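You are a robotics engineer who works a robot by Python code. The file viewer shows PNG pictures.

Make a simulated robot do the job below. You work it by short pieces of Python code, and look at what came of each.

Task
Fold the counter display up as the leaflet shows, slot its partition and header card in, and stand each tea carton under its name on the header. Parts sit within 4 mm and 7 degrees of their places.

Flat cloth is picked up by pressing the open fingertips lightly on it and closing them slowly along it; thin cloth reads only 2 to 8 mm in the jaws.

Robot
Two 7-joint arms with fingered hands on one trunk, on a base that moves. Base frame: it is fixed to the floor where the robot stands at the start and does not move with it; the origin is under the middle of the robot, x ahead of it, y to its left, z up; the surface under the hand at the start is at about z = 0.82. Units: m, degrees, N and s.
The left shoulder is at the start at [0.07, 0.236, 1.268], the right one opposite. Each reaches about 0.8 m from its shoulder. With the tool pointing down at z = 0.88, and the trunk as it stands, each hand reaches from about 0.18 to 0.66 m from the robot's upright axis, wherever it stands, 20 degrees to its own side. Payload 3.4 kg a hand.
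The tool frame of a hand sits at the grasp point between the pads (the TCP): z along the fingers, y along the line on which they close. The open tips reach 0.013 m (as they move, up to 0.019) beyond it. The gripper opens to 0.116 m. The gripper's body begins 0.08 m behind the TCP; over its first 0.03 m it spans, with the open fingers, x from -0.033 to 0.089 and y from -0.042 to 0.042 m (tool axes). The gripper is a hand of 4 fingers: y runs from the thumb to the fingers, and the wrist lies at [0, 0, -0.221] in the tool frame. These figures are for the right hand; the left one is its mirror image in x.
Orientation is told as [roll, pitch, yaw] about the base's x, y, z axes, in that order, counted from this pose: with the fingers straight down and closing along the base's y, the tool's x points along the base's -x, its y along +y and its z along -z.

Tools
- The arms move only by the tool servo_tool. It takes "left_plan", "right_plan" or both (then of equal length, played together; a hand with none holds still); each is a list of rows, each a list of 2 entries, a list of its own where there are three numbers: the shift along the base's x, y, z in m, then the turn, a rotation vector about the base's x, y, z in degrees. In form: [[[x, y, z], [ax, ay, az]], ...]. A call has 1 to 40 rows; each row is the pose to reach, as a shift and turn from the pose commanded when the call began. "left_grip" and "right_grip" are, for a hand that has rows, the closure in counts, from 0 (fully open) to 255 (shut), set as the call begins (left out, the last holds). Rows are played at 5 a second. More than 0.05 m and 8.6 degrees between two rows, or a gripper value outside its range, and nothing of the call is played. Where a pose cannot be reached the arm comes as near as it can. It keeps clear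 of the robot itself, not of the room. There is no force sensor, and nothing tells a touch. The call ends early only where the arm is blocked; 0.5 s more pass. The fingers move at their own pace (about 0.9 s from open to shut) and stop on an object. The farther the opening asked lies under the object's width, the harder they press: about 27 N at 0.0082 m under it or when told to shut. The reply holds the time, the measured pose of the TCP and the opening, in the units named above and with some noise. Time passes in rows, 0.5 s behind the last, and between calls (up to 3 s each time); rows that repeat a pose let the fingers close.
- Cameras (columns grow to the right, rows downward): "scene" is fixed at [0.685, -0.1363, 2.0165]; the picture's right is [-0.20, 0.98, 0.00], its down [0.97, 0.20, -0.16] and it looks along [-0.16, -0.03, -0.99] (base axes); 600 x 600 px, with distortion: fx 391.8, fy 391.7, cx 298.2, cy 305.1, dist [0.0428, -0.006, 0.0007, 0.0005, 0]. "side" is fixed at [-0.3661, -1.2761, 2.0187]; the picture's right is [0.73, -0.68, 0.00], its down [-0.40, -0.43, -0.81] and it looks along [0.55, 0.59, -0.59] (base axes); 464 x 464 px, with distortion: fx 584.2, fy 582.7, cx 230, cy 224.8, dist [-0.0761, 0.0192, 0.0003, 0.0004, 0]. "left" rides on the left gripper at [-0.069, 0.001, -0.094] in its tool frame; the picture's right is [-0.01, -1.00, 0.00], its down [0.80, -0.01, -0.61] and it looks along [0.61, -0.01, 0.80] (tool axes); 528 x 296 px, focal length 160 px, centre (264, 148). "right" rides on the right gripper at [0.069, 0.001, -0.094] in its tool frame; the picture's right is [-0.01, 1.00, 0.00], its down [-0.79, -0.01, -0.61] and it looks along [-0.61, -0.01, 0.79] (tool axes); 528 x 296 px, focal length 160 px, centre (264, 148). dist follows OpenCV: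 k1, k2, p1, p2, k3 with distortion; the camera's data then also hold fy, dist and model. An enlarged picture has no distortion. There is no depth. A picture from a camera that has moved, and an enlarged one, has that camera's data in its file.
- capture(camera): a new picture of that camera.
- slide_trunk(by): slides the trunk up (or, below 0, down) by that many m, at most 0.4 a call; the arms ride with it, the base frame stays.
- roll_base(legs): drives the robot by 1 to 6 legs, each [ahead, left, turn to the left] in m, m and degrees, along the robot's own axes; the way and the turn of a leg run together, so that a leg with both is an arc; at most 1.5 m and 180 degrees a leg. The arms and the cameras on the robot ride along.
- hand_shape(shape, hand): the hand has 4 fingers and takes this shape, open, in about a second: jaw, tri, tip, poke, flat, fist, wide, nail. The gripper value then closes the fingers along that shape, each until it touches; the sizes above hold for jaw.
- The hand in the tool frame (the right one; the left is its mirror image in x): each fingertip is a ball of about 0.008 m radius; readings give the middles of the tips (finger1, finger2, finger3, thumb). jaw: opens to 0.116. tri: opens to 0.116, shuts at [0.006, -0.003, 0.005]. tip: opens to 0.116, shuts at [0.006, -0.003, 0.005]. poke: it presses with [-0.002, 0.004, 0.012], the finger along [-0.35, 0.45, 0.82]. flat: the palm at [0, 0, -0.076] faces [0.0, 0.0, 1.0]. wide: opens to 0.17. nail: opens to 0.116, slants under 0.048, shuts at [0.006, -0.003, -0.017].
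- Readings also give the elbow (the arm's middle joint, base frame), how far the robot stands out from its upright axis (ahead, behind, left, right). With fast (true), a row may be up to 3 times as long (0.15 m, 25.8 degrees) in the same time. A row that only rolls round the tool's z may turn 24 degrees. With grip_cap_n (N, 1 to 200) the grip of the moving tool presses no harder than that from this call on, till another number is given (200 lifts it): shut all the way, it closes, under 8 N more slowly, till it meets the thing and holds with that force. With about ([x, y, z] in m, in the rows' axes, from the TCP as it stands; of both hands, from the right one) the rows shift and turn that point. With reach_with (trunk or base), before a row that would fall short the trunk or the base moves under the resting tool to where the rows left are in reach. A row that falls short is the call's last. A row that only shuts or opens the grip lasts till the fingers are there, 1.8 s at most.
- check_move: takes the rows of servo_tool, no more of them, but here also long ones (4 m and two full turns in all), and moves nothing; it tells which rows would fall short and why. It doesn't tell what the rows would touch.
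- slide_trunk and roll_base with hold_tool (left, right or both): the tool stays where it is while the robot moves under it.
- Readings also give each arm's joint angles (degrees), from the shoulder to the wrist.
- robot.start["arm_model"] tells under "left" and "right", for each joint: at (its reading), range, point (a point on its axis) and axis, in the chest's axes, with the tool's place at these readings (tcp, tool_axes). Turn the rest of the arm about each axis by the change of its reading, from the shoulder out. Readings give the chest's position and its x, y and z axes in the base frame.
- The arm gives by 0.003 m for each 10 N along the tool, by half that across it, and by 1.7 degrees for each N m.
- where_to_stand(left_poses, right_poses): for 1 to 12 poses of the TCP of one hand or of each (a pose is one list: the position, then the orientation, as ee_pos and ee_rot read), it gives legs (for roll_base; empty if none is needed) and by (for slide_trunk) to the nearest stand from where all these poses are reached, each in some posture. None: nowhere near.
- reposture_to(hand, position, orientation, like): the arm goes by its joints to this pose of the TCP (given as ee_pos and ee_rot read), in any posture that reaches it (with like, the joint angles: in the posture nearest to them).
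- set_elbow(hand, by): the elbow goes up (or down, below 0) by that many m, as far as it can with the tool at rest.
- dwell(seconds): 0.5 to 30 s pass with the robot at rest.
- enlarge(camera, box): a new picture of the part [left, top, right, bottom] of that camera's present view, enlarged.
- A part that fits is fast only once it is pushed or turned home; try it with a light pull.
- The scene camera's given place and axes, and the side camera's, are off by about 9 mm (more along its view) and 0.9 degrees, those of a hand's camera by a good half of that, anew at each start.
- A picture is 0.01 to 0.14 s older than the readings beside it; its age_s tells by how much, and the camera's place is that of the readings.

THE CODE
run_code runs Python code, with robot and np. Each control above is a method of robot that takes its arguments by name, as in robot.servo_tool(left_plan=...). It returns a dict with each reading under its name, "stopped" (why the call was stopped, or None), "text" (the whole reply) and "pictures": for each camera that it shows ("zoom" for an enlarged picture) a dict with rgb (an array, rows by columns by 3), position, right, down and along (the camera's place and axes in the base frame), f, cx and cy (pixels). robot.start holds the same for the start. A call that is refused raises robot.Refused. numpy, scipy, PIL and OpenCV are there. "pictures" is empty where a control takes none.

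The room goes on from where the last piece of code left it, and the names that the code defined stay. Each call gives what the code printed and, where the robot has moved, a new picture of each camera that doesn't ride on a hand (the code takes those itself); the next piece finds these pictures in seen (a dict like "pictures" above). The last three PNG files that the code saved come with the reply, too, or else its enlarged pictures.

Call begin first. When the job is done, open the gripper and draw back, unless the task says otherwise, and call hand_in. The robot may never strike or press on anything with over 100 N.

Request:
begin()

```text
The code runs in /workdir/runs/start0.
clock: 0.0
left_ee_pos: [0.509, 0.0671, 1.1211]
left_ee_rot: [0.2, 0.0, 0.0]
left_grip_width: 0.1158
left_shape: jaw
left_fingertips: [[-0.0187, 0.0666, 0.0054], [0.0193, 0.0666, 0.0049], [0.0189, -0.0658, 0.0052], [-0.0192, -0.0663, 0.0049]]
left_joint angles: [103.6, 22.7, -95.3, 82.1, -77.6, 91.7, -30.9]
left_elbow: [0.3278, 0.3156, 1.3283]
right_ee_pos: [0.308, -0.6297, 1.12]
right_ee_rot: [0.1, 0.2, -0.1]
right_grip_width: 0.1162
right_shape: jaw
right_fingertips: [[0.0199, 0.0656, 0.0054], [-0.0188, 0.066, 0.0047], [-0.0191, -0.0656, 0.0046], [0.0191, -0.0657, 0.0051]]
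right_joint angles: [29.3, 117.4, -42.6, 85.6, -65.4, 82.3, 67.6]
right_elbow: [0.0328, -0.4857, 1.3722]
trunk travel left (down, up): [-0.775, 0.165]
robot x, y, heading: [-0.0013, -0.0013, 0.1]
stands out: [0.605, 0.263, 0.379, 0.705]
chest position: [0.002, -0.0019, 1.2685]
chest axes: [[1.0, 0.0, -0.0022], [0.0, 1.0, 0.0016], [0.0022, -0.0016, 1.0]]
at 0 s; pictures: scene, side
```

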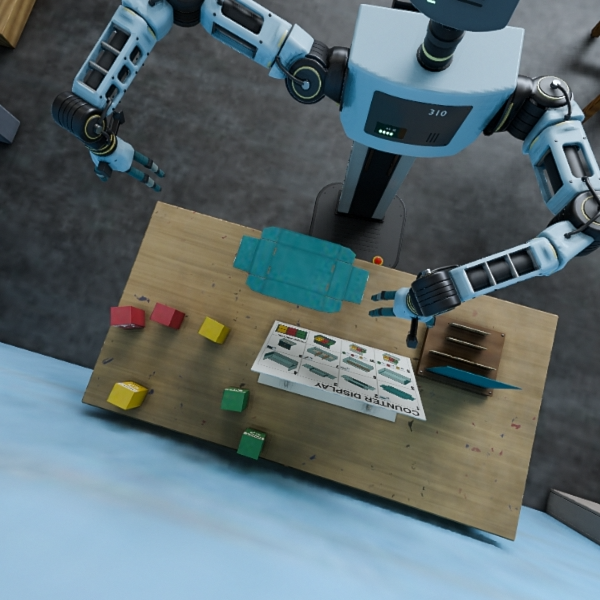

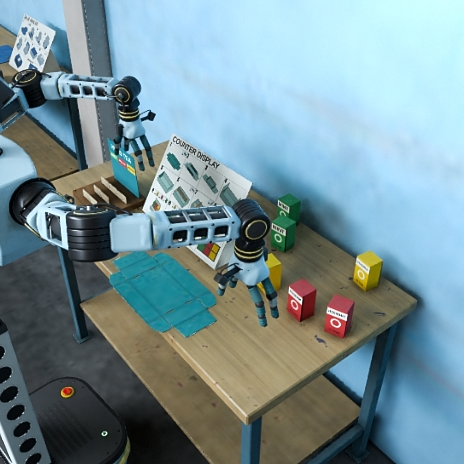

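```python
from PIL import Image
import cv2, json
def save(p,name,scale=1,rot=0):
    im=Image.fromarray(np.asarray(p['rgb']).astype(np.uint8))
    if scale!=1: im=im.resize((int(im.width*scale),int(im.height*scale)),Image.LANCZOS)
    if rot: im=im.rotate(rot,expand=True)
    im.save(name)
r=robot.enlarge(camera='scene',box=[240,280,440,440]); z=r['pictures']['zoom']; print({k:v for k,v in z.items() if k!='rgb'}, z['rgb'].shape)
save(z,'a.png',1.5,180)
r=robot.enlarge(camera='side',box=[130,125,270,275]); z=r['pictures']['zoom']; save(z,'b.png',1.5)
r=robot.capture(camera='left'); save(r['pictures']['left'],'c.png',2)
print(robot.start.keys())
print(robot.start['arm_model'])
```

```text
{'position': array([ 0.685 , -0.1363,  2.0165]), 'right': array([-0.1988,  0.98  ,  0.    ]), 'down': array([ 0.9667,  0.1961, -0.1642]), 'along': array([-0.161 , -0.0327, -0.9864]), 'f': 1180.5, 'cx': 175.2, 'cy': 135.7, 'age_s': 0.034} (600, 600, 3)
dict_keys(['stopped', 'text', 'clock', 'left_ee_pos', 'left_ee_rot', 'left_grip_width', 'left_shape', 'left_fingertips', 'left_joint angles', 'left_elbow', 'right_ee_pos', 'right_ee_rot', 'right_grip_width', 'right_shape', 'right_fingertips', 'right_joint angles', 'right_elbow', 'trunk travel left (down, up)', 'robot x, y, heading', 'stands out', 'chest position', 'chest axes', 'pictures', 'arm_model'])
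{'left': {'at': [103.61, 22.66, -95.27, 82.1, -77.62, 91.69, -30.95], 'range': [[-66.0, 170.0], [-23.0, 147.0], [-147.0, 147.0], [2.0, 144.0], [-164.0, 164.0], [-115.0, 115.0], [-172.0, 172.0]], 'point': [[0.0672, 0.1713, 0.0], [0.0672, 0.2382, -0.0001], [0.1407, 0.2698, 0.0178], [0.3237, 0.3173, 0.0597], [0.3975, 0.2486, 0.0691], [0.5035, 0.0717, 0.076], [0.5037, 0.0715, 0.021]], 'axis': [[0.0, -1.0, 0.0016], [-0.2375, 0.0016, 0.9714], [-0.8964, -0.3856, -0.2185], [0.2021, 0.0832, -0.9758], [-0.5139, 0.8572, -0.0333], [0.8577, 0.5142, 0.0017], [-0.0034, 0.0023, 1.0]], 'slides': [False, False, False, False, False, False, False], 'tcp': [0.5043, 0.0712, -0.1454], 'tool_axes': [[-1.0, 0.0, -0.0034], [0.0, 1.0, -0.0023], [0.0034, -0.0023, -1.0]]}, 'right': {'at': [29.3, 117.38, -42.61, 85.65, -65.43, 82.27, 67.6], 'range': [[-66.0, 170.0], [-23.0, 147.0], [-147.0, 147.0], [2.0, 144.0], [-164.0, 164.0], [-115.0, 115.0], [-172.0, 172.0]], 'point': [[0.0672, -0.1671, 0.0005], [0.0672, -0.234, 0.0006], [0.0487, -0.3068, 0.0336], [0.0322, -0.4856, 0.1059], [0.1128, -0.547, 0.1051], [0.3019, -0.6251, 0.0782], [0.3021, -0.6252, 0.0232]], 'axis': [[0.0, -1.0, 0.0016], [-0.871, -0.0008, -0.4914], [-0.2259, -0.8874, 0.4019], [0.2685, 0.3399, 0.9013], [0.9166, -0.378, -0.1305], [0.3812, 0.9245, -0.0008], [0.0034, -0.0023, -1.0]], 'slides': [False, False, False, False, False, False, False], 'tcp': [0.3027, -0.6256, -0.1433], 'tool_axes': [[-1.0, 0.0002, -0.0034], [0.0002, 1.0, -0.0023], [0.0034, -0.0023, -1.0]]}}
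at 0 s; pictures: a.png, b.png, c.png
```

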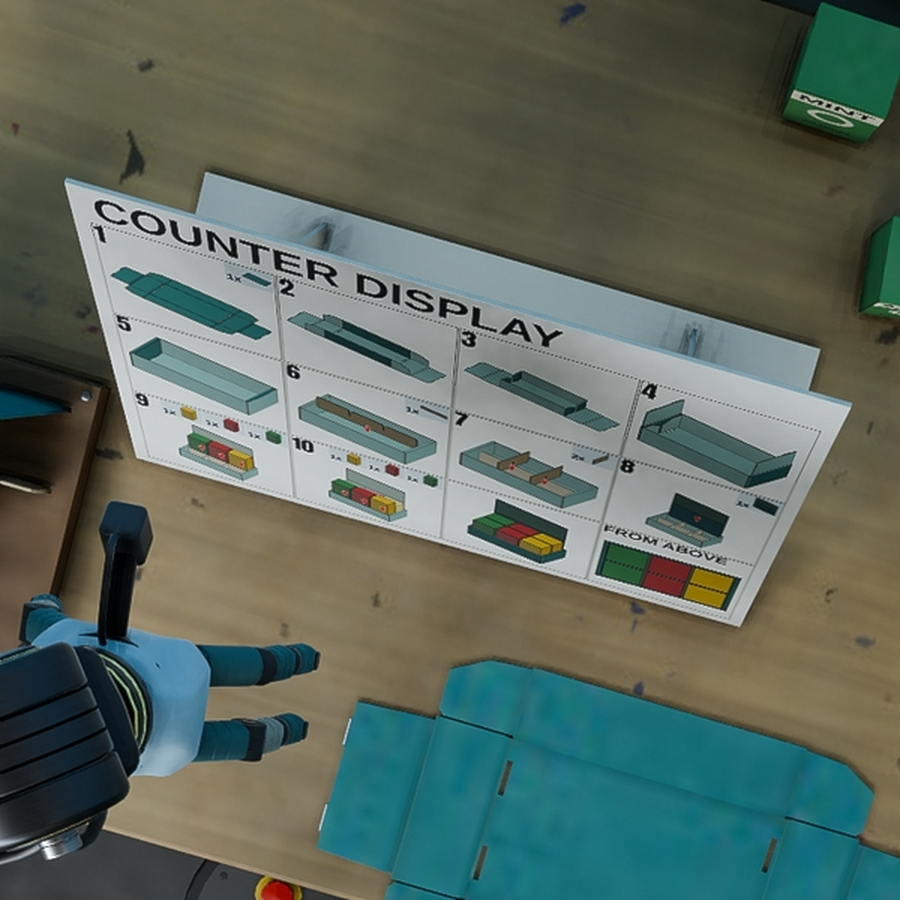

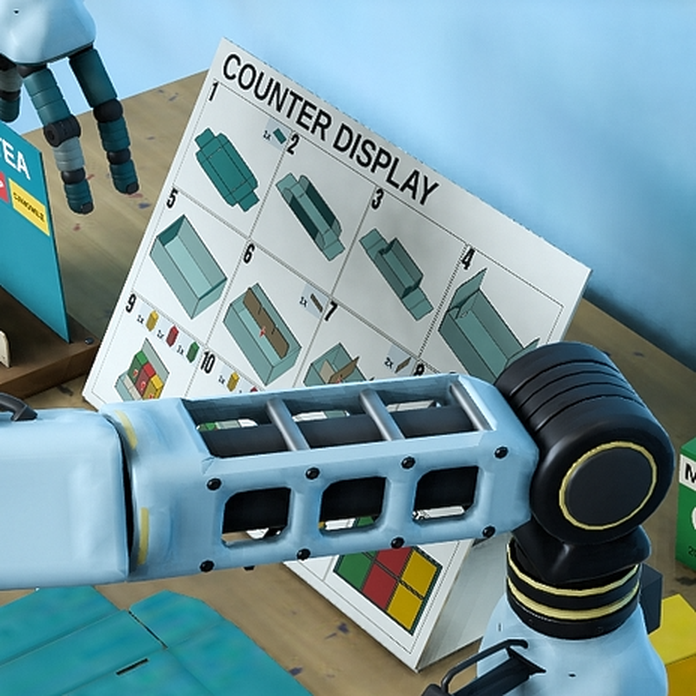

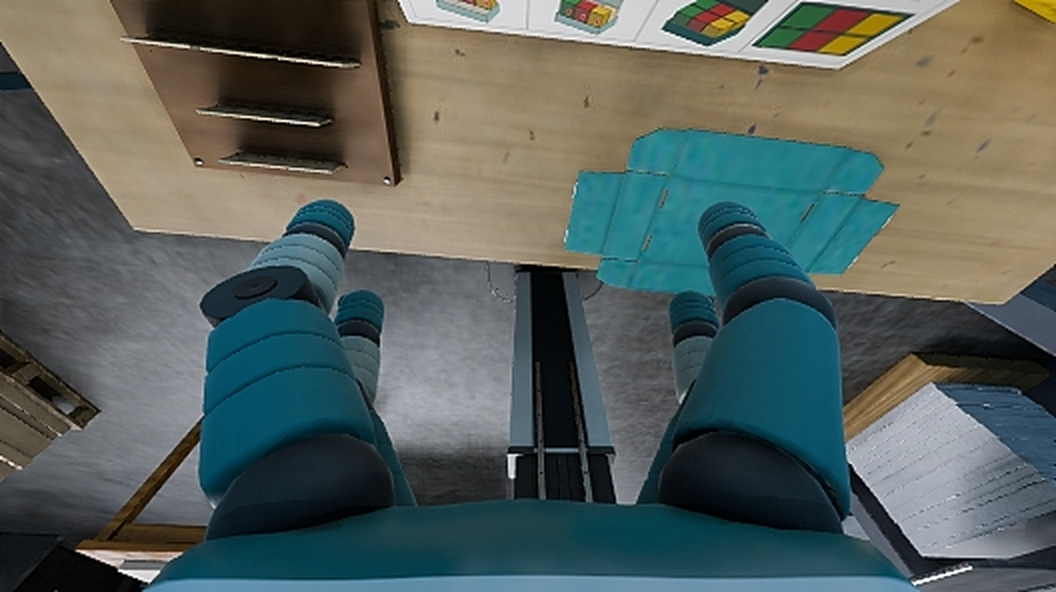

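```python
r=robot.enlarge(camera='scene',box=[335,335,430,430]); z=r['pictures']['zoom']; save(z,'a.png',1.7,180+13)
r=robot.enlarge(camera='scene',box=[248,310,348,410]); z=r['pictures']['zoom']; save(z,'b.png',1.7,180+13)
r=robot.enlarge(camera='scene',box=[225,205,375,335]); z=r['pictures']['zoom']; save(z,'c.png',1.7,180)
```

```text
at 0 s; pictures: a.png, b.png, c.png
```

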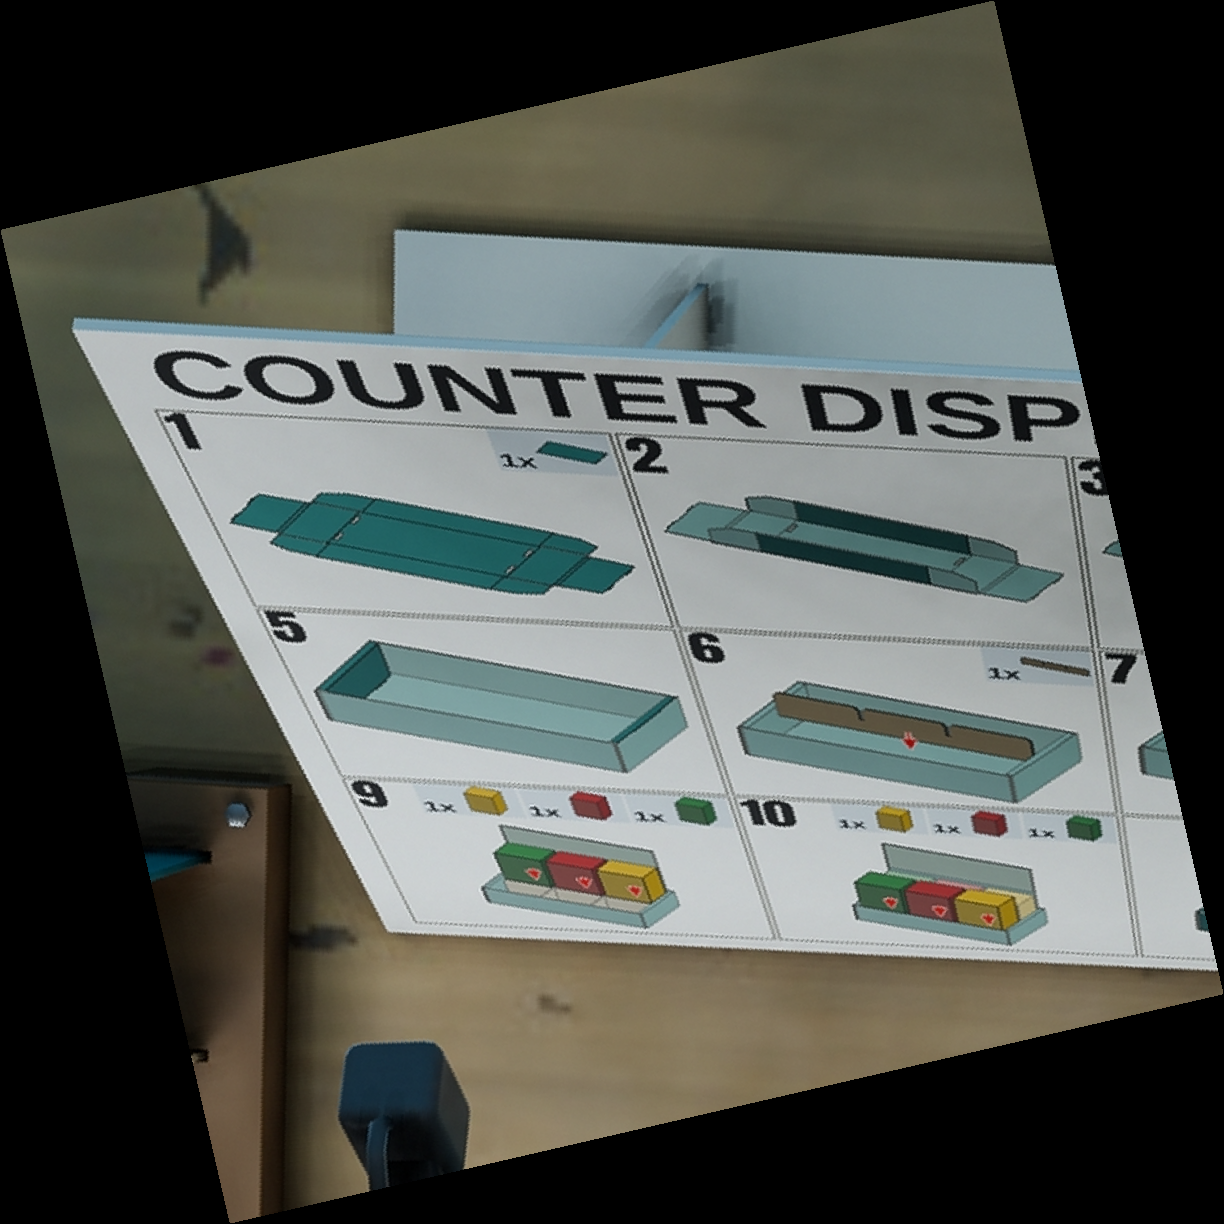

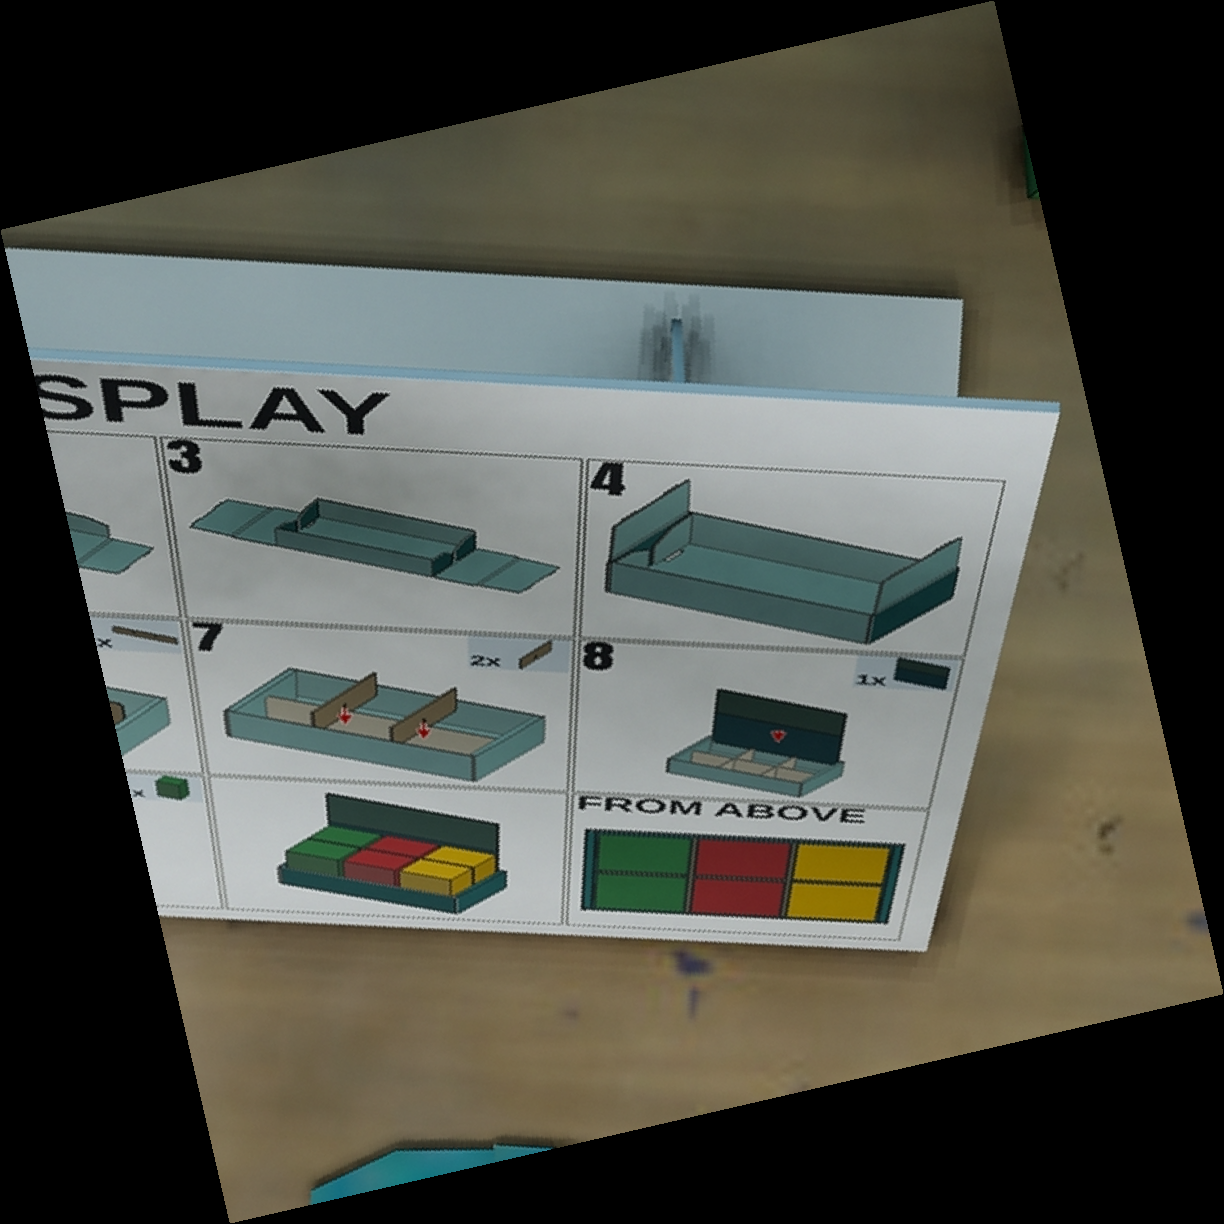

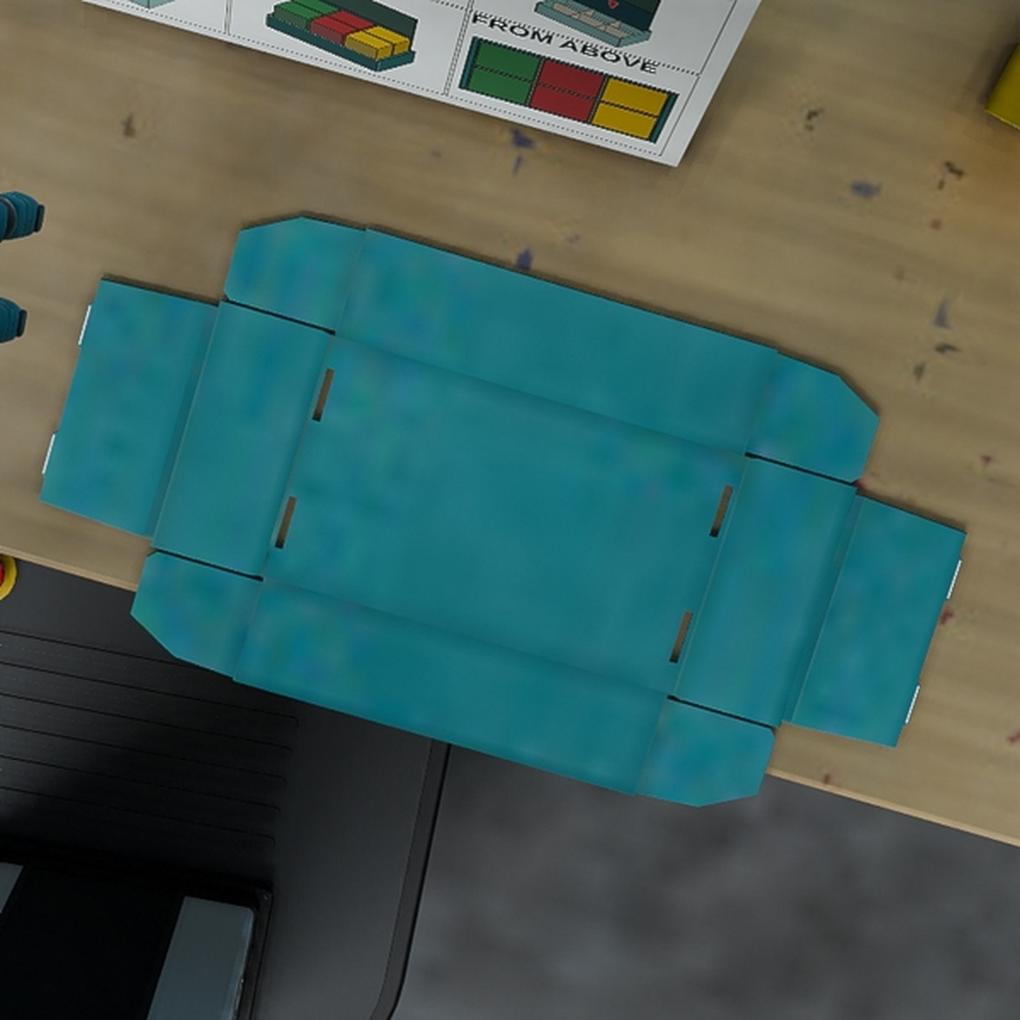

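```python
def ray(p,u,v):
    fy=p.get('fy',p['f'])
    x=(u-p['cx'])/p['f']; y=(v-p['cy'])/fy
    if p.get('dist') is not None:
        K=np.array([[p['f'],0,p['cx']],[0,fy,p['cy']],[0,0,1]])
        x,y=cv2.undistortPoints(np.array([[[u,v]]],float),K,np.array(p['dist'],float))[0,0]
    d=np.array(p['along'])+x*np.array(p['right'])+y*np.array(p['down'])
    return np.array(p['position']),d/np.linalg.norm(d)
def onz(p,u,v,z=0.82):
    o,d=ray(p,u,v); return o+d*(z-o[2])/d[2]
def proj(p,X):
    X=np.atleast_2d(X)-np.array(p['position'])
    a=X@np.array(p['along']); x=X@np.array(p['right'])/a; y=X@np.array(p['down'])/a
    if p.get('dist') is not None:
        k1,k2,p1,p2,k3=p['dist']; r2=x*x+y*y; k=1+k1*r2+k2*r2**2+k3*r2**3
        x,y=x*k+2*p1*x*y+p2*(r2+2*x*x), y*k+p1*(r2+2*y*y)+2*p2*x*y
    return np.stack([p['cx']+p['f']*x,p['cy']+p.get('fy',p['f'])*y],-1)
def ortho(p,x0,x1,y0,y1,z=0.82,res=0.0005,grid=0.02):
    # image: up = +x, left = +y
    xs=np.arange(x1,x0,-res); ys=np.arange(y1,y0,-res)
    X,Y=np.meshgrid(xs,ys,indexing='ij')
    uv=proj(p,np.stack([X.ravel(),Y.ravel(),np.full(X.size,z)],-1)).reshape(X.shape+(2,)).astype(np.float32)
    im=cv2.remap(np.asarray(p['rgb']).astype(np.uint8),uv[...,0],uv[...,1],cv2.INTER_CUBIC)
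    im=np.ascontiguousarray(im)
    if grid:
        ov=im.copy()
        for gx in np.arange(np.ceil(x0/grid)*grid,x1,grid):
            r=int(round((x1-gx)/res)); cv2.line(ov,(0,r),(im.shape[1],r),(255,255,255),1)
        for gy in np.arange(np.ceil(y0/grid)*grid,y1,grid):
            c=int(round((y1-gy)/res)); cv2.line(ov,(c,0),(c,im.shape[0]),(255,255,255),1)
        im=cv2.addWeighted(ov,0.25,im,0.75,0)
        for gx in np.arange(np.ceil(x0/grid)*grid,x1,grid):
            r=int(round((x1-gx)/res)); cv2.putText(im,'%.2f'%gx,(0,r+4),0,0.38,(255,255,0),1)
        for gy in np.arange(np.ceil(y0/grid)*grid,y1,grid):
            c=int(round((y1-gy)/res)); cv2.putText(im,'%.2f'%gy,(c-18,10),0,0.38,(255,255,0),1)
    return im
np.set_printoptions(precision=4,suppress=True,linewidth=160)
zb=z
Image.fromarray(ortho(zb,0.2,0.5,-0.38,0.08,res=0.0004)).save('a.png')
r=robot.enlarge(camera='scene',box=[410,300,530,420]); z=r['pictures']['zoom']; save(z,'b.png',1.7,180)
r=robot.enlarge(camera='side',box=[70,125,160,225]); z=r['pictures']['zoom']; save(z,'c.png',2)
print({k:v for k,v in robot.start['pictures']['scene'].items() if k!='rgb'})
```

```text
{'position': array([ 0.685 , -0.1363,  2.0165]), 'right': array([-0.1988,  0.98  ,  0.    ]), 'down': array([ 0.9667,  0.1961, -0.1642]), 'along': array([-0.161 , -0.0327, -0.9864]), 'f': 391.8, 'cx': 298.2, 'cy': 305.1, 'fy': 391.7, 'dist': array([ 0.0428, -0.006 ,  0.0007,  0.0005,  0.    ]), 'model': 'radial', 'age_s': 0.034}
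at 0 s; pictures: a.png, b.png, c.png
```

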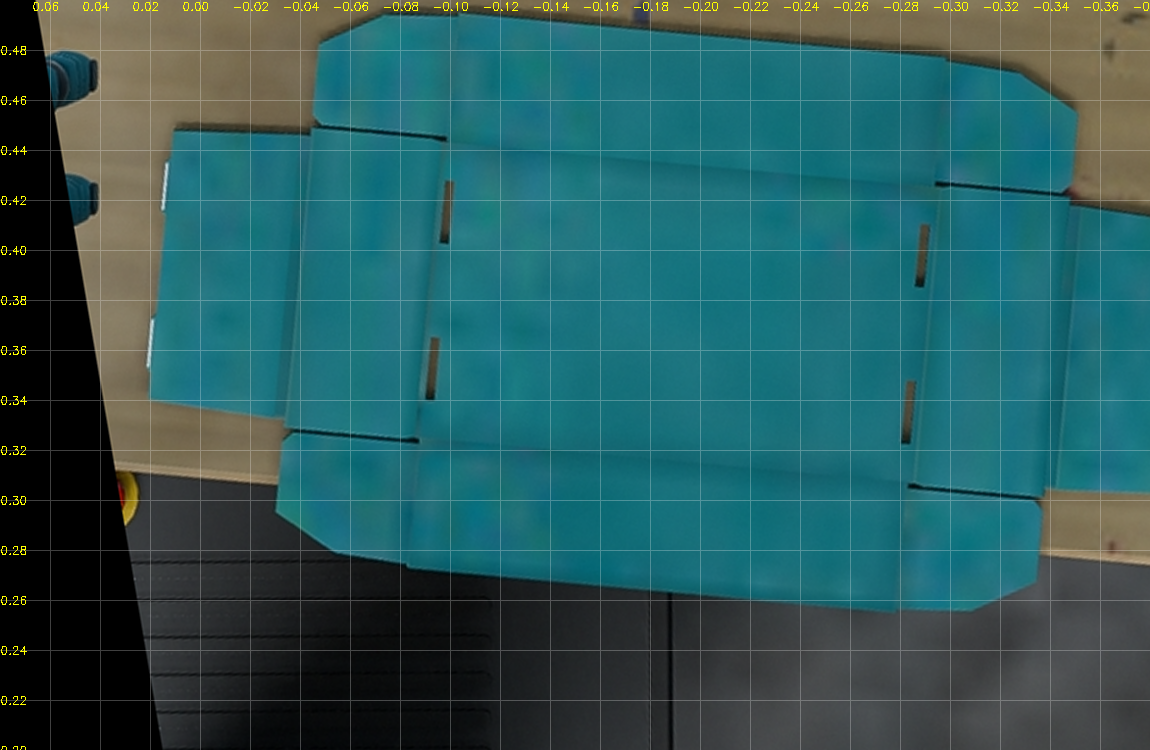

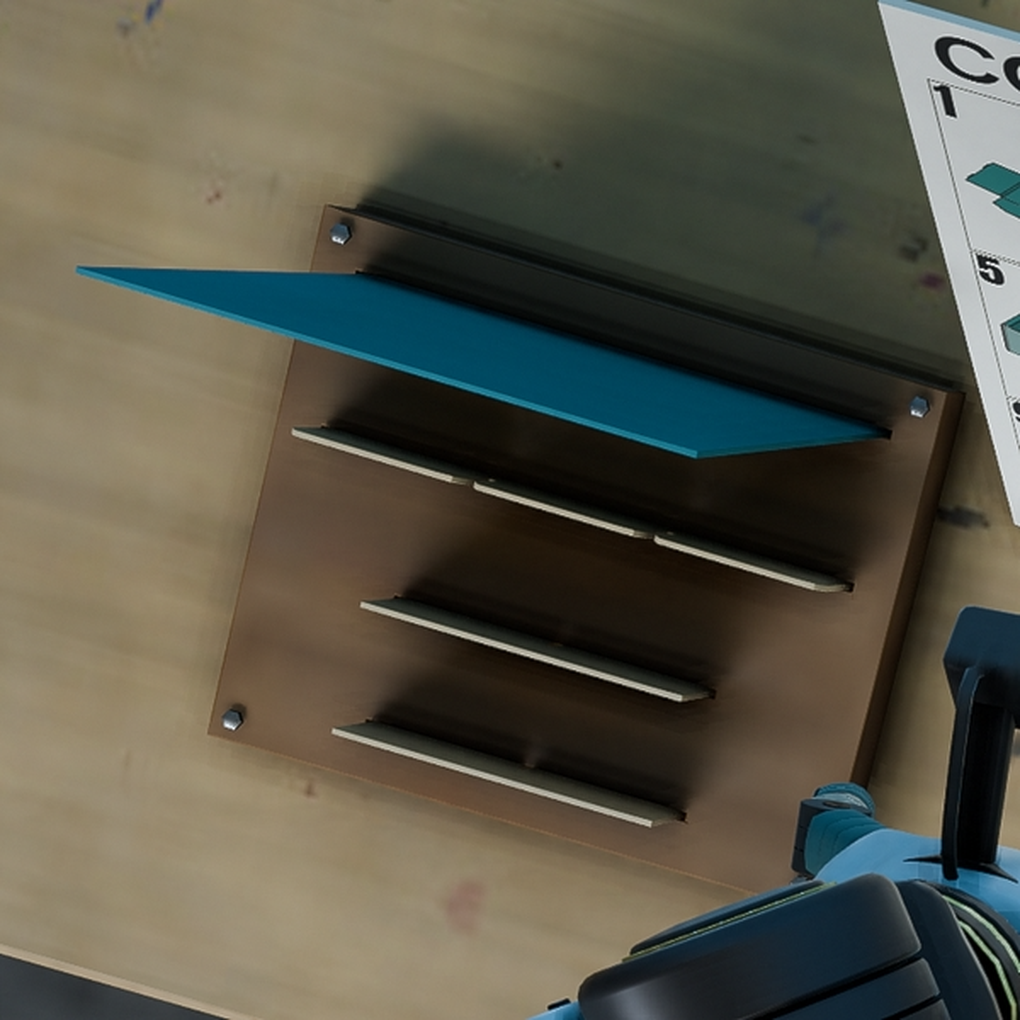

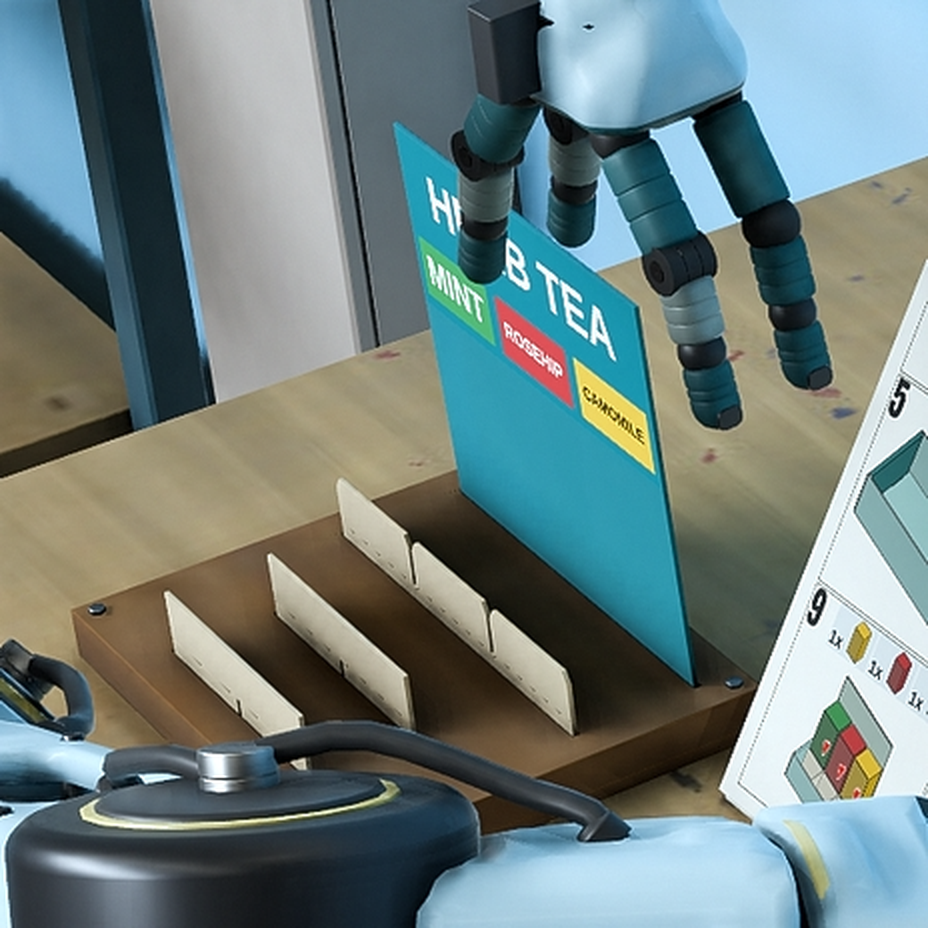

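```python
r=robot.enlarge(camera='side',box=[100,235,225,345]); z=r['pictures']['zoom']; save(z,'a.png',2.2); zs=z
r=robot.enlarge(camera='side',box=[250,185,400,345]); z=r['pictures']['zoom']; save(z,'b.png',2)
r=robot.capture(camera='scene'); p=r['pictures']['scene']
Image.fromarray(ortho(p,0.2,1.05,-0.8,0.7,res=0.0012,grid=0.1)).save('c.png')
```

```text
at 0 s; pictures: a.png, b.png, c.png
```

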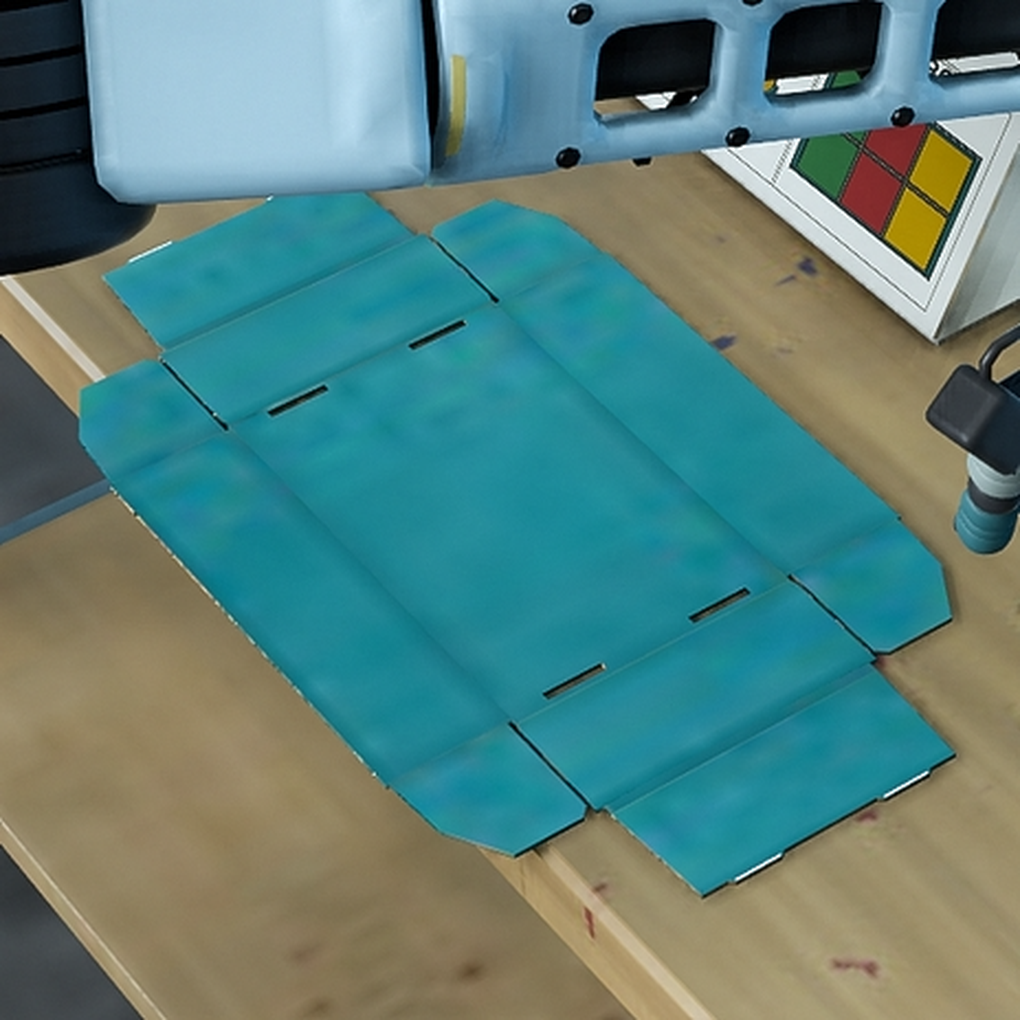

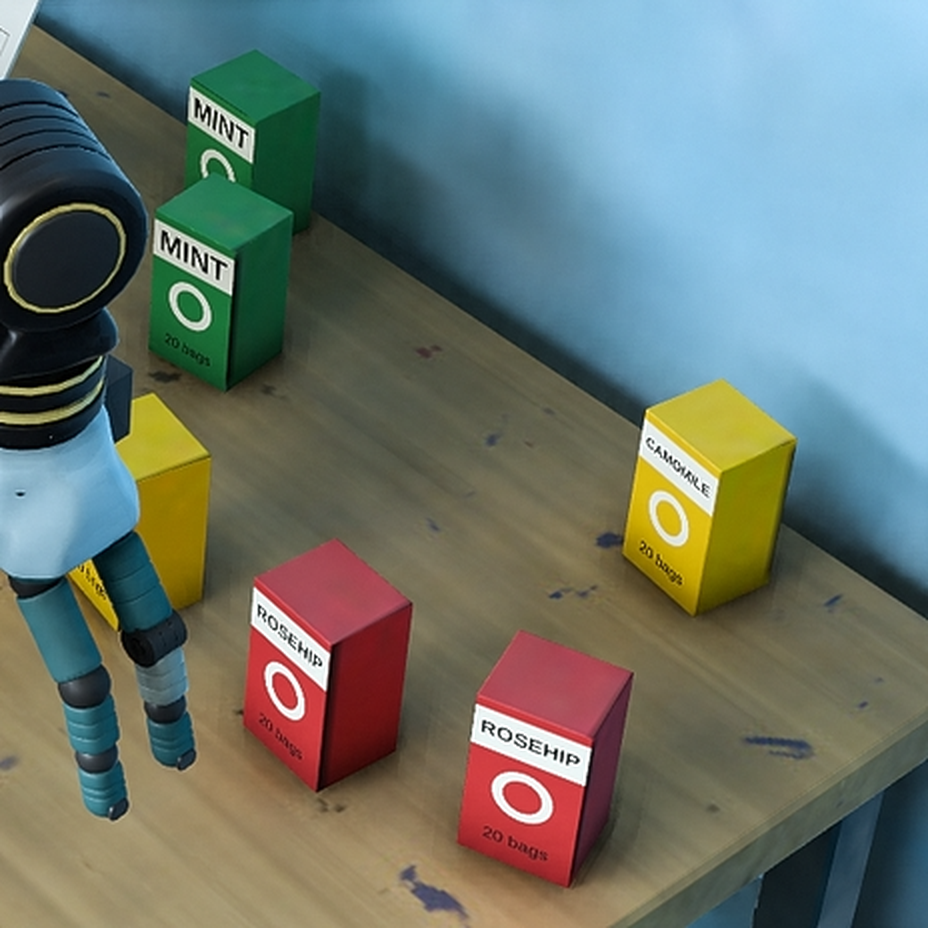

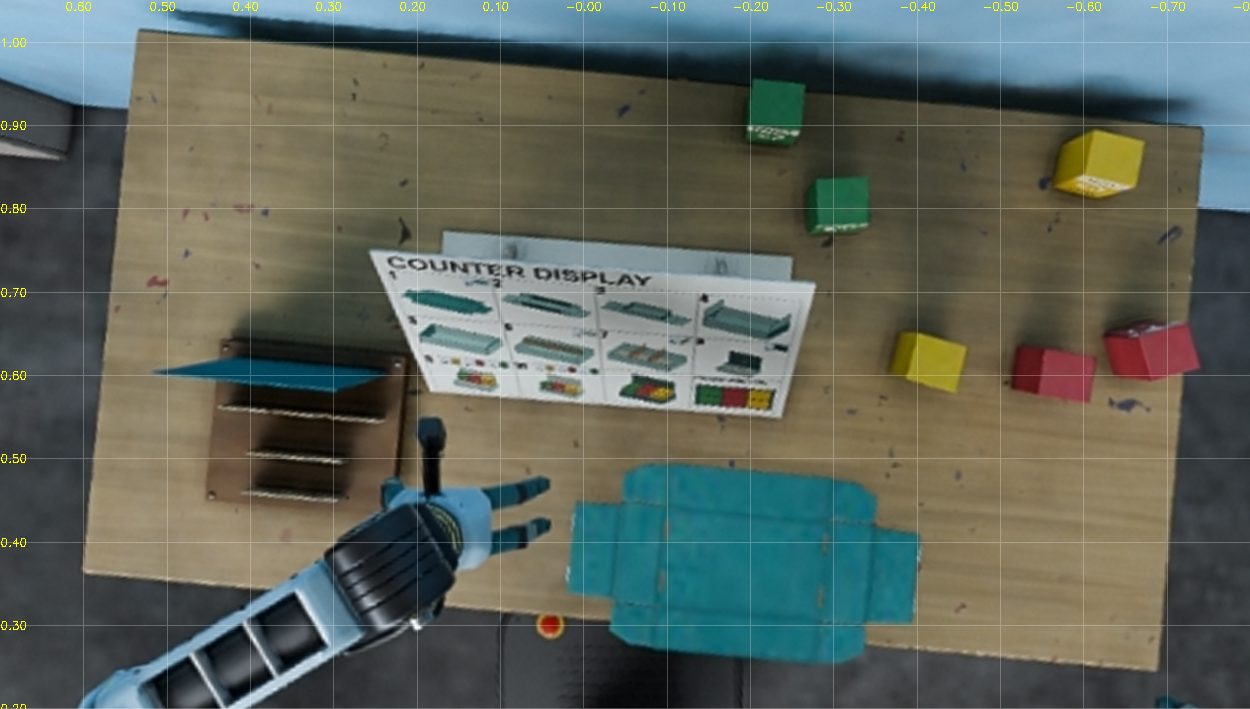

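```python
import time
from scipy.spatial.transform import Rotation as Rot, Slerp
R0=np.diag([-1.,1,-1])
def RR(roll=0,pitch=0,yaw=0): return Rot.from_euler('xyz',[roll,pitch,yaw],degrees=True).as_matrix()@R0
def rpy(R): return Rot.from_matrix(R@R0.T).as_euler('xyz',degrees=True)
def rv(v): return Rot.from_rotvec(np.array(v,float),degrees=True).as_matrix()
S={'last':robot.start}
CMD={}
def meas(h,r=None):
    r=r or S['last']; return np.array(r[h+'_ee_pos'],float),RR(*r[h+'_ee_rot'])
def sync(h=None,n=1):
    for k in (['left','right'] if h is None else [h]): CMD[k]=meas(k)
sync()
def tips(h,r=None):
    r=r or S['last']; p,R=meas(h,r); return p+np.array(r[h+'_fingertips'])@R.T
for sh in ['poke','tip','nail','flat','fist','tri','jaw']:
    r=robot.hand_shape(shape=sh,hand='right'); S['last']=r
    print(sh,r['right_fingertips'],r['right_grip_width'])
    z=robot.enlarge(camera='side',box=[200,240,300,340])['pictures']['zoom']
    c=robot.capture(camera='right')['pictures']['right']
    S[sh]=(z,c)
ims=[np.array(Image.fromarray(S[s][0]['rgb']).resize((400,400))) for s in ['poke','tip','nail','flat','fist','tri']]
Image.fromarray(np.vstack([np.hstack(ims[:3]),np.hstack(ims[3:])])).save('a.png')
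ims=[S[s][1]['rgb'] for s in ['poke','tip','nail','flat','fist','tri']]
Image.fromarray(np.vstack([np.hstack(ims[:2]),np.hstack(ims[2:4]),np.hstack(ims[4:])])).save('b.png')
print(r['text'])
```

```text
poke [[0.0193, 0.013, -0.0168], [-0.0194, 0.0111, -0.0198], [-0.0191, -0.0117, -0.0193], [0.0026, 0.0044, 0.0054]] 0.0
tip [[0.0195, 0.0642, 0.0046], [-0.0187, 0.064, 0.005], [-0.0189, -0.0644, 0.0054], [0.0171, -0.0646, 0.0063]] 0.1149
nail [[0.0193, 0.0657, 0.0049], [-0.0197, 0.0664, 0.0049], [-0.0194, -0.0664, 0.0046], [0.0179, -0.0655, 0.0048]] 0.1161
flat [[0.0191, 0.0323, 0.0149], [-0.0188, 0.0143, 0.0129], [-0.019, -0.0142, 0.0133], [0.0183, 0.0202, 0.0018]] 0.0
fist [[0.019, -0.021, -0.0036], [-0.0191, 0.0037, 0.0108], [-0.0196, -0.0038, 0.0112], [0.0179, -0.0273, 0.0128]] 0.0
tri [[0.0186, 0.0489, 0.0108], [-0.0188, 0.05, 0.0099], [-0.019, -0.0535, 0.0085], [0.0181, -0.0654, 0.005]] 0.1151
jaw [[0.0193, 0.0658, 0.0045], [-0.0187, 0.0663, 0.0056], [-0.0186, -0.0663, 0.0051], [0.0175, -0.0662, 0.0044]] 0.1154
clock: 7.0
left_ee_pos: [0.5089, 0.0673, 1.1209]
left_ee_rot: [0.2, 0.0, 0.0]
left_grip_width: 0.1158
left_shape: jaw
left_fingertips: [[-0.0187, 0.0666, 0.0054], [0.0193, 0.0666, 0.0049], [0.0189, -0.0658, 0.0052], [-0.0192, -0.0663, 0.0049]]
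left_joint angles: [103.6, 22.6, -95.3, 82.1, -77.6, 91.8, -31.0]
left_elbow: [0.3278, 0.3156, 1.3283]
right_ee_pos: [0.3081, -0.6298, 1.12]
right_ee_rot: [0.1, 0.2, -0.1]
right_grip_width: 0.1154
right_shape: jaw
right_fingertips: [[0.0193, 0.0658, 0.0045], [-0.0187, 0.0663, 0.0056], [-0.0186, -0.0663, 0.0051], [0.0175, -0.0662, 0.0044]]
right_joint angles: [29.2, 117.3, -42.5, 85.5, -65.4, 82.4, 67.6]
right_elbow: [0.0341, -0.4882, 1.376]
trunk travel left (down, up): [-0.775, 0.165]
robot x, y, heading: [-0.0013, -0.0013, 0.1]
stands out: [0.605, 0.263, 0.379, 0.705]
chest position: [0.002, -0.0019, 1.2685]
chest axes: [[1.0, 0.0, -0.0022], [0.0, 1.0, 0.0016], [0.0022, -0.0016, 1.0]]
at 7 s; pictures: scene, side, a.png, b.png
```

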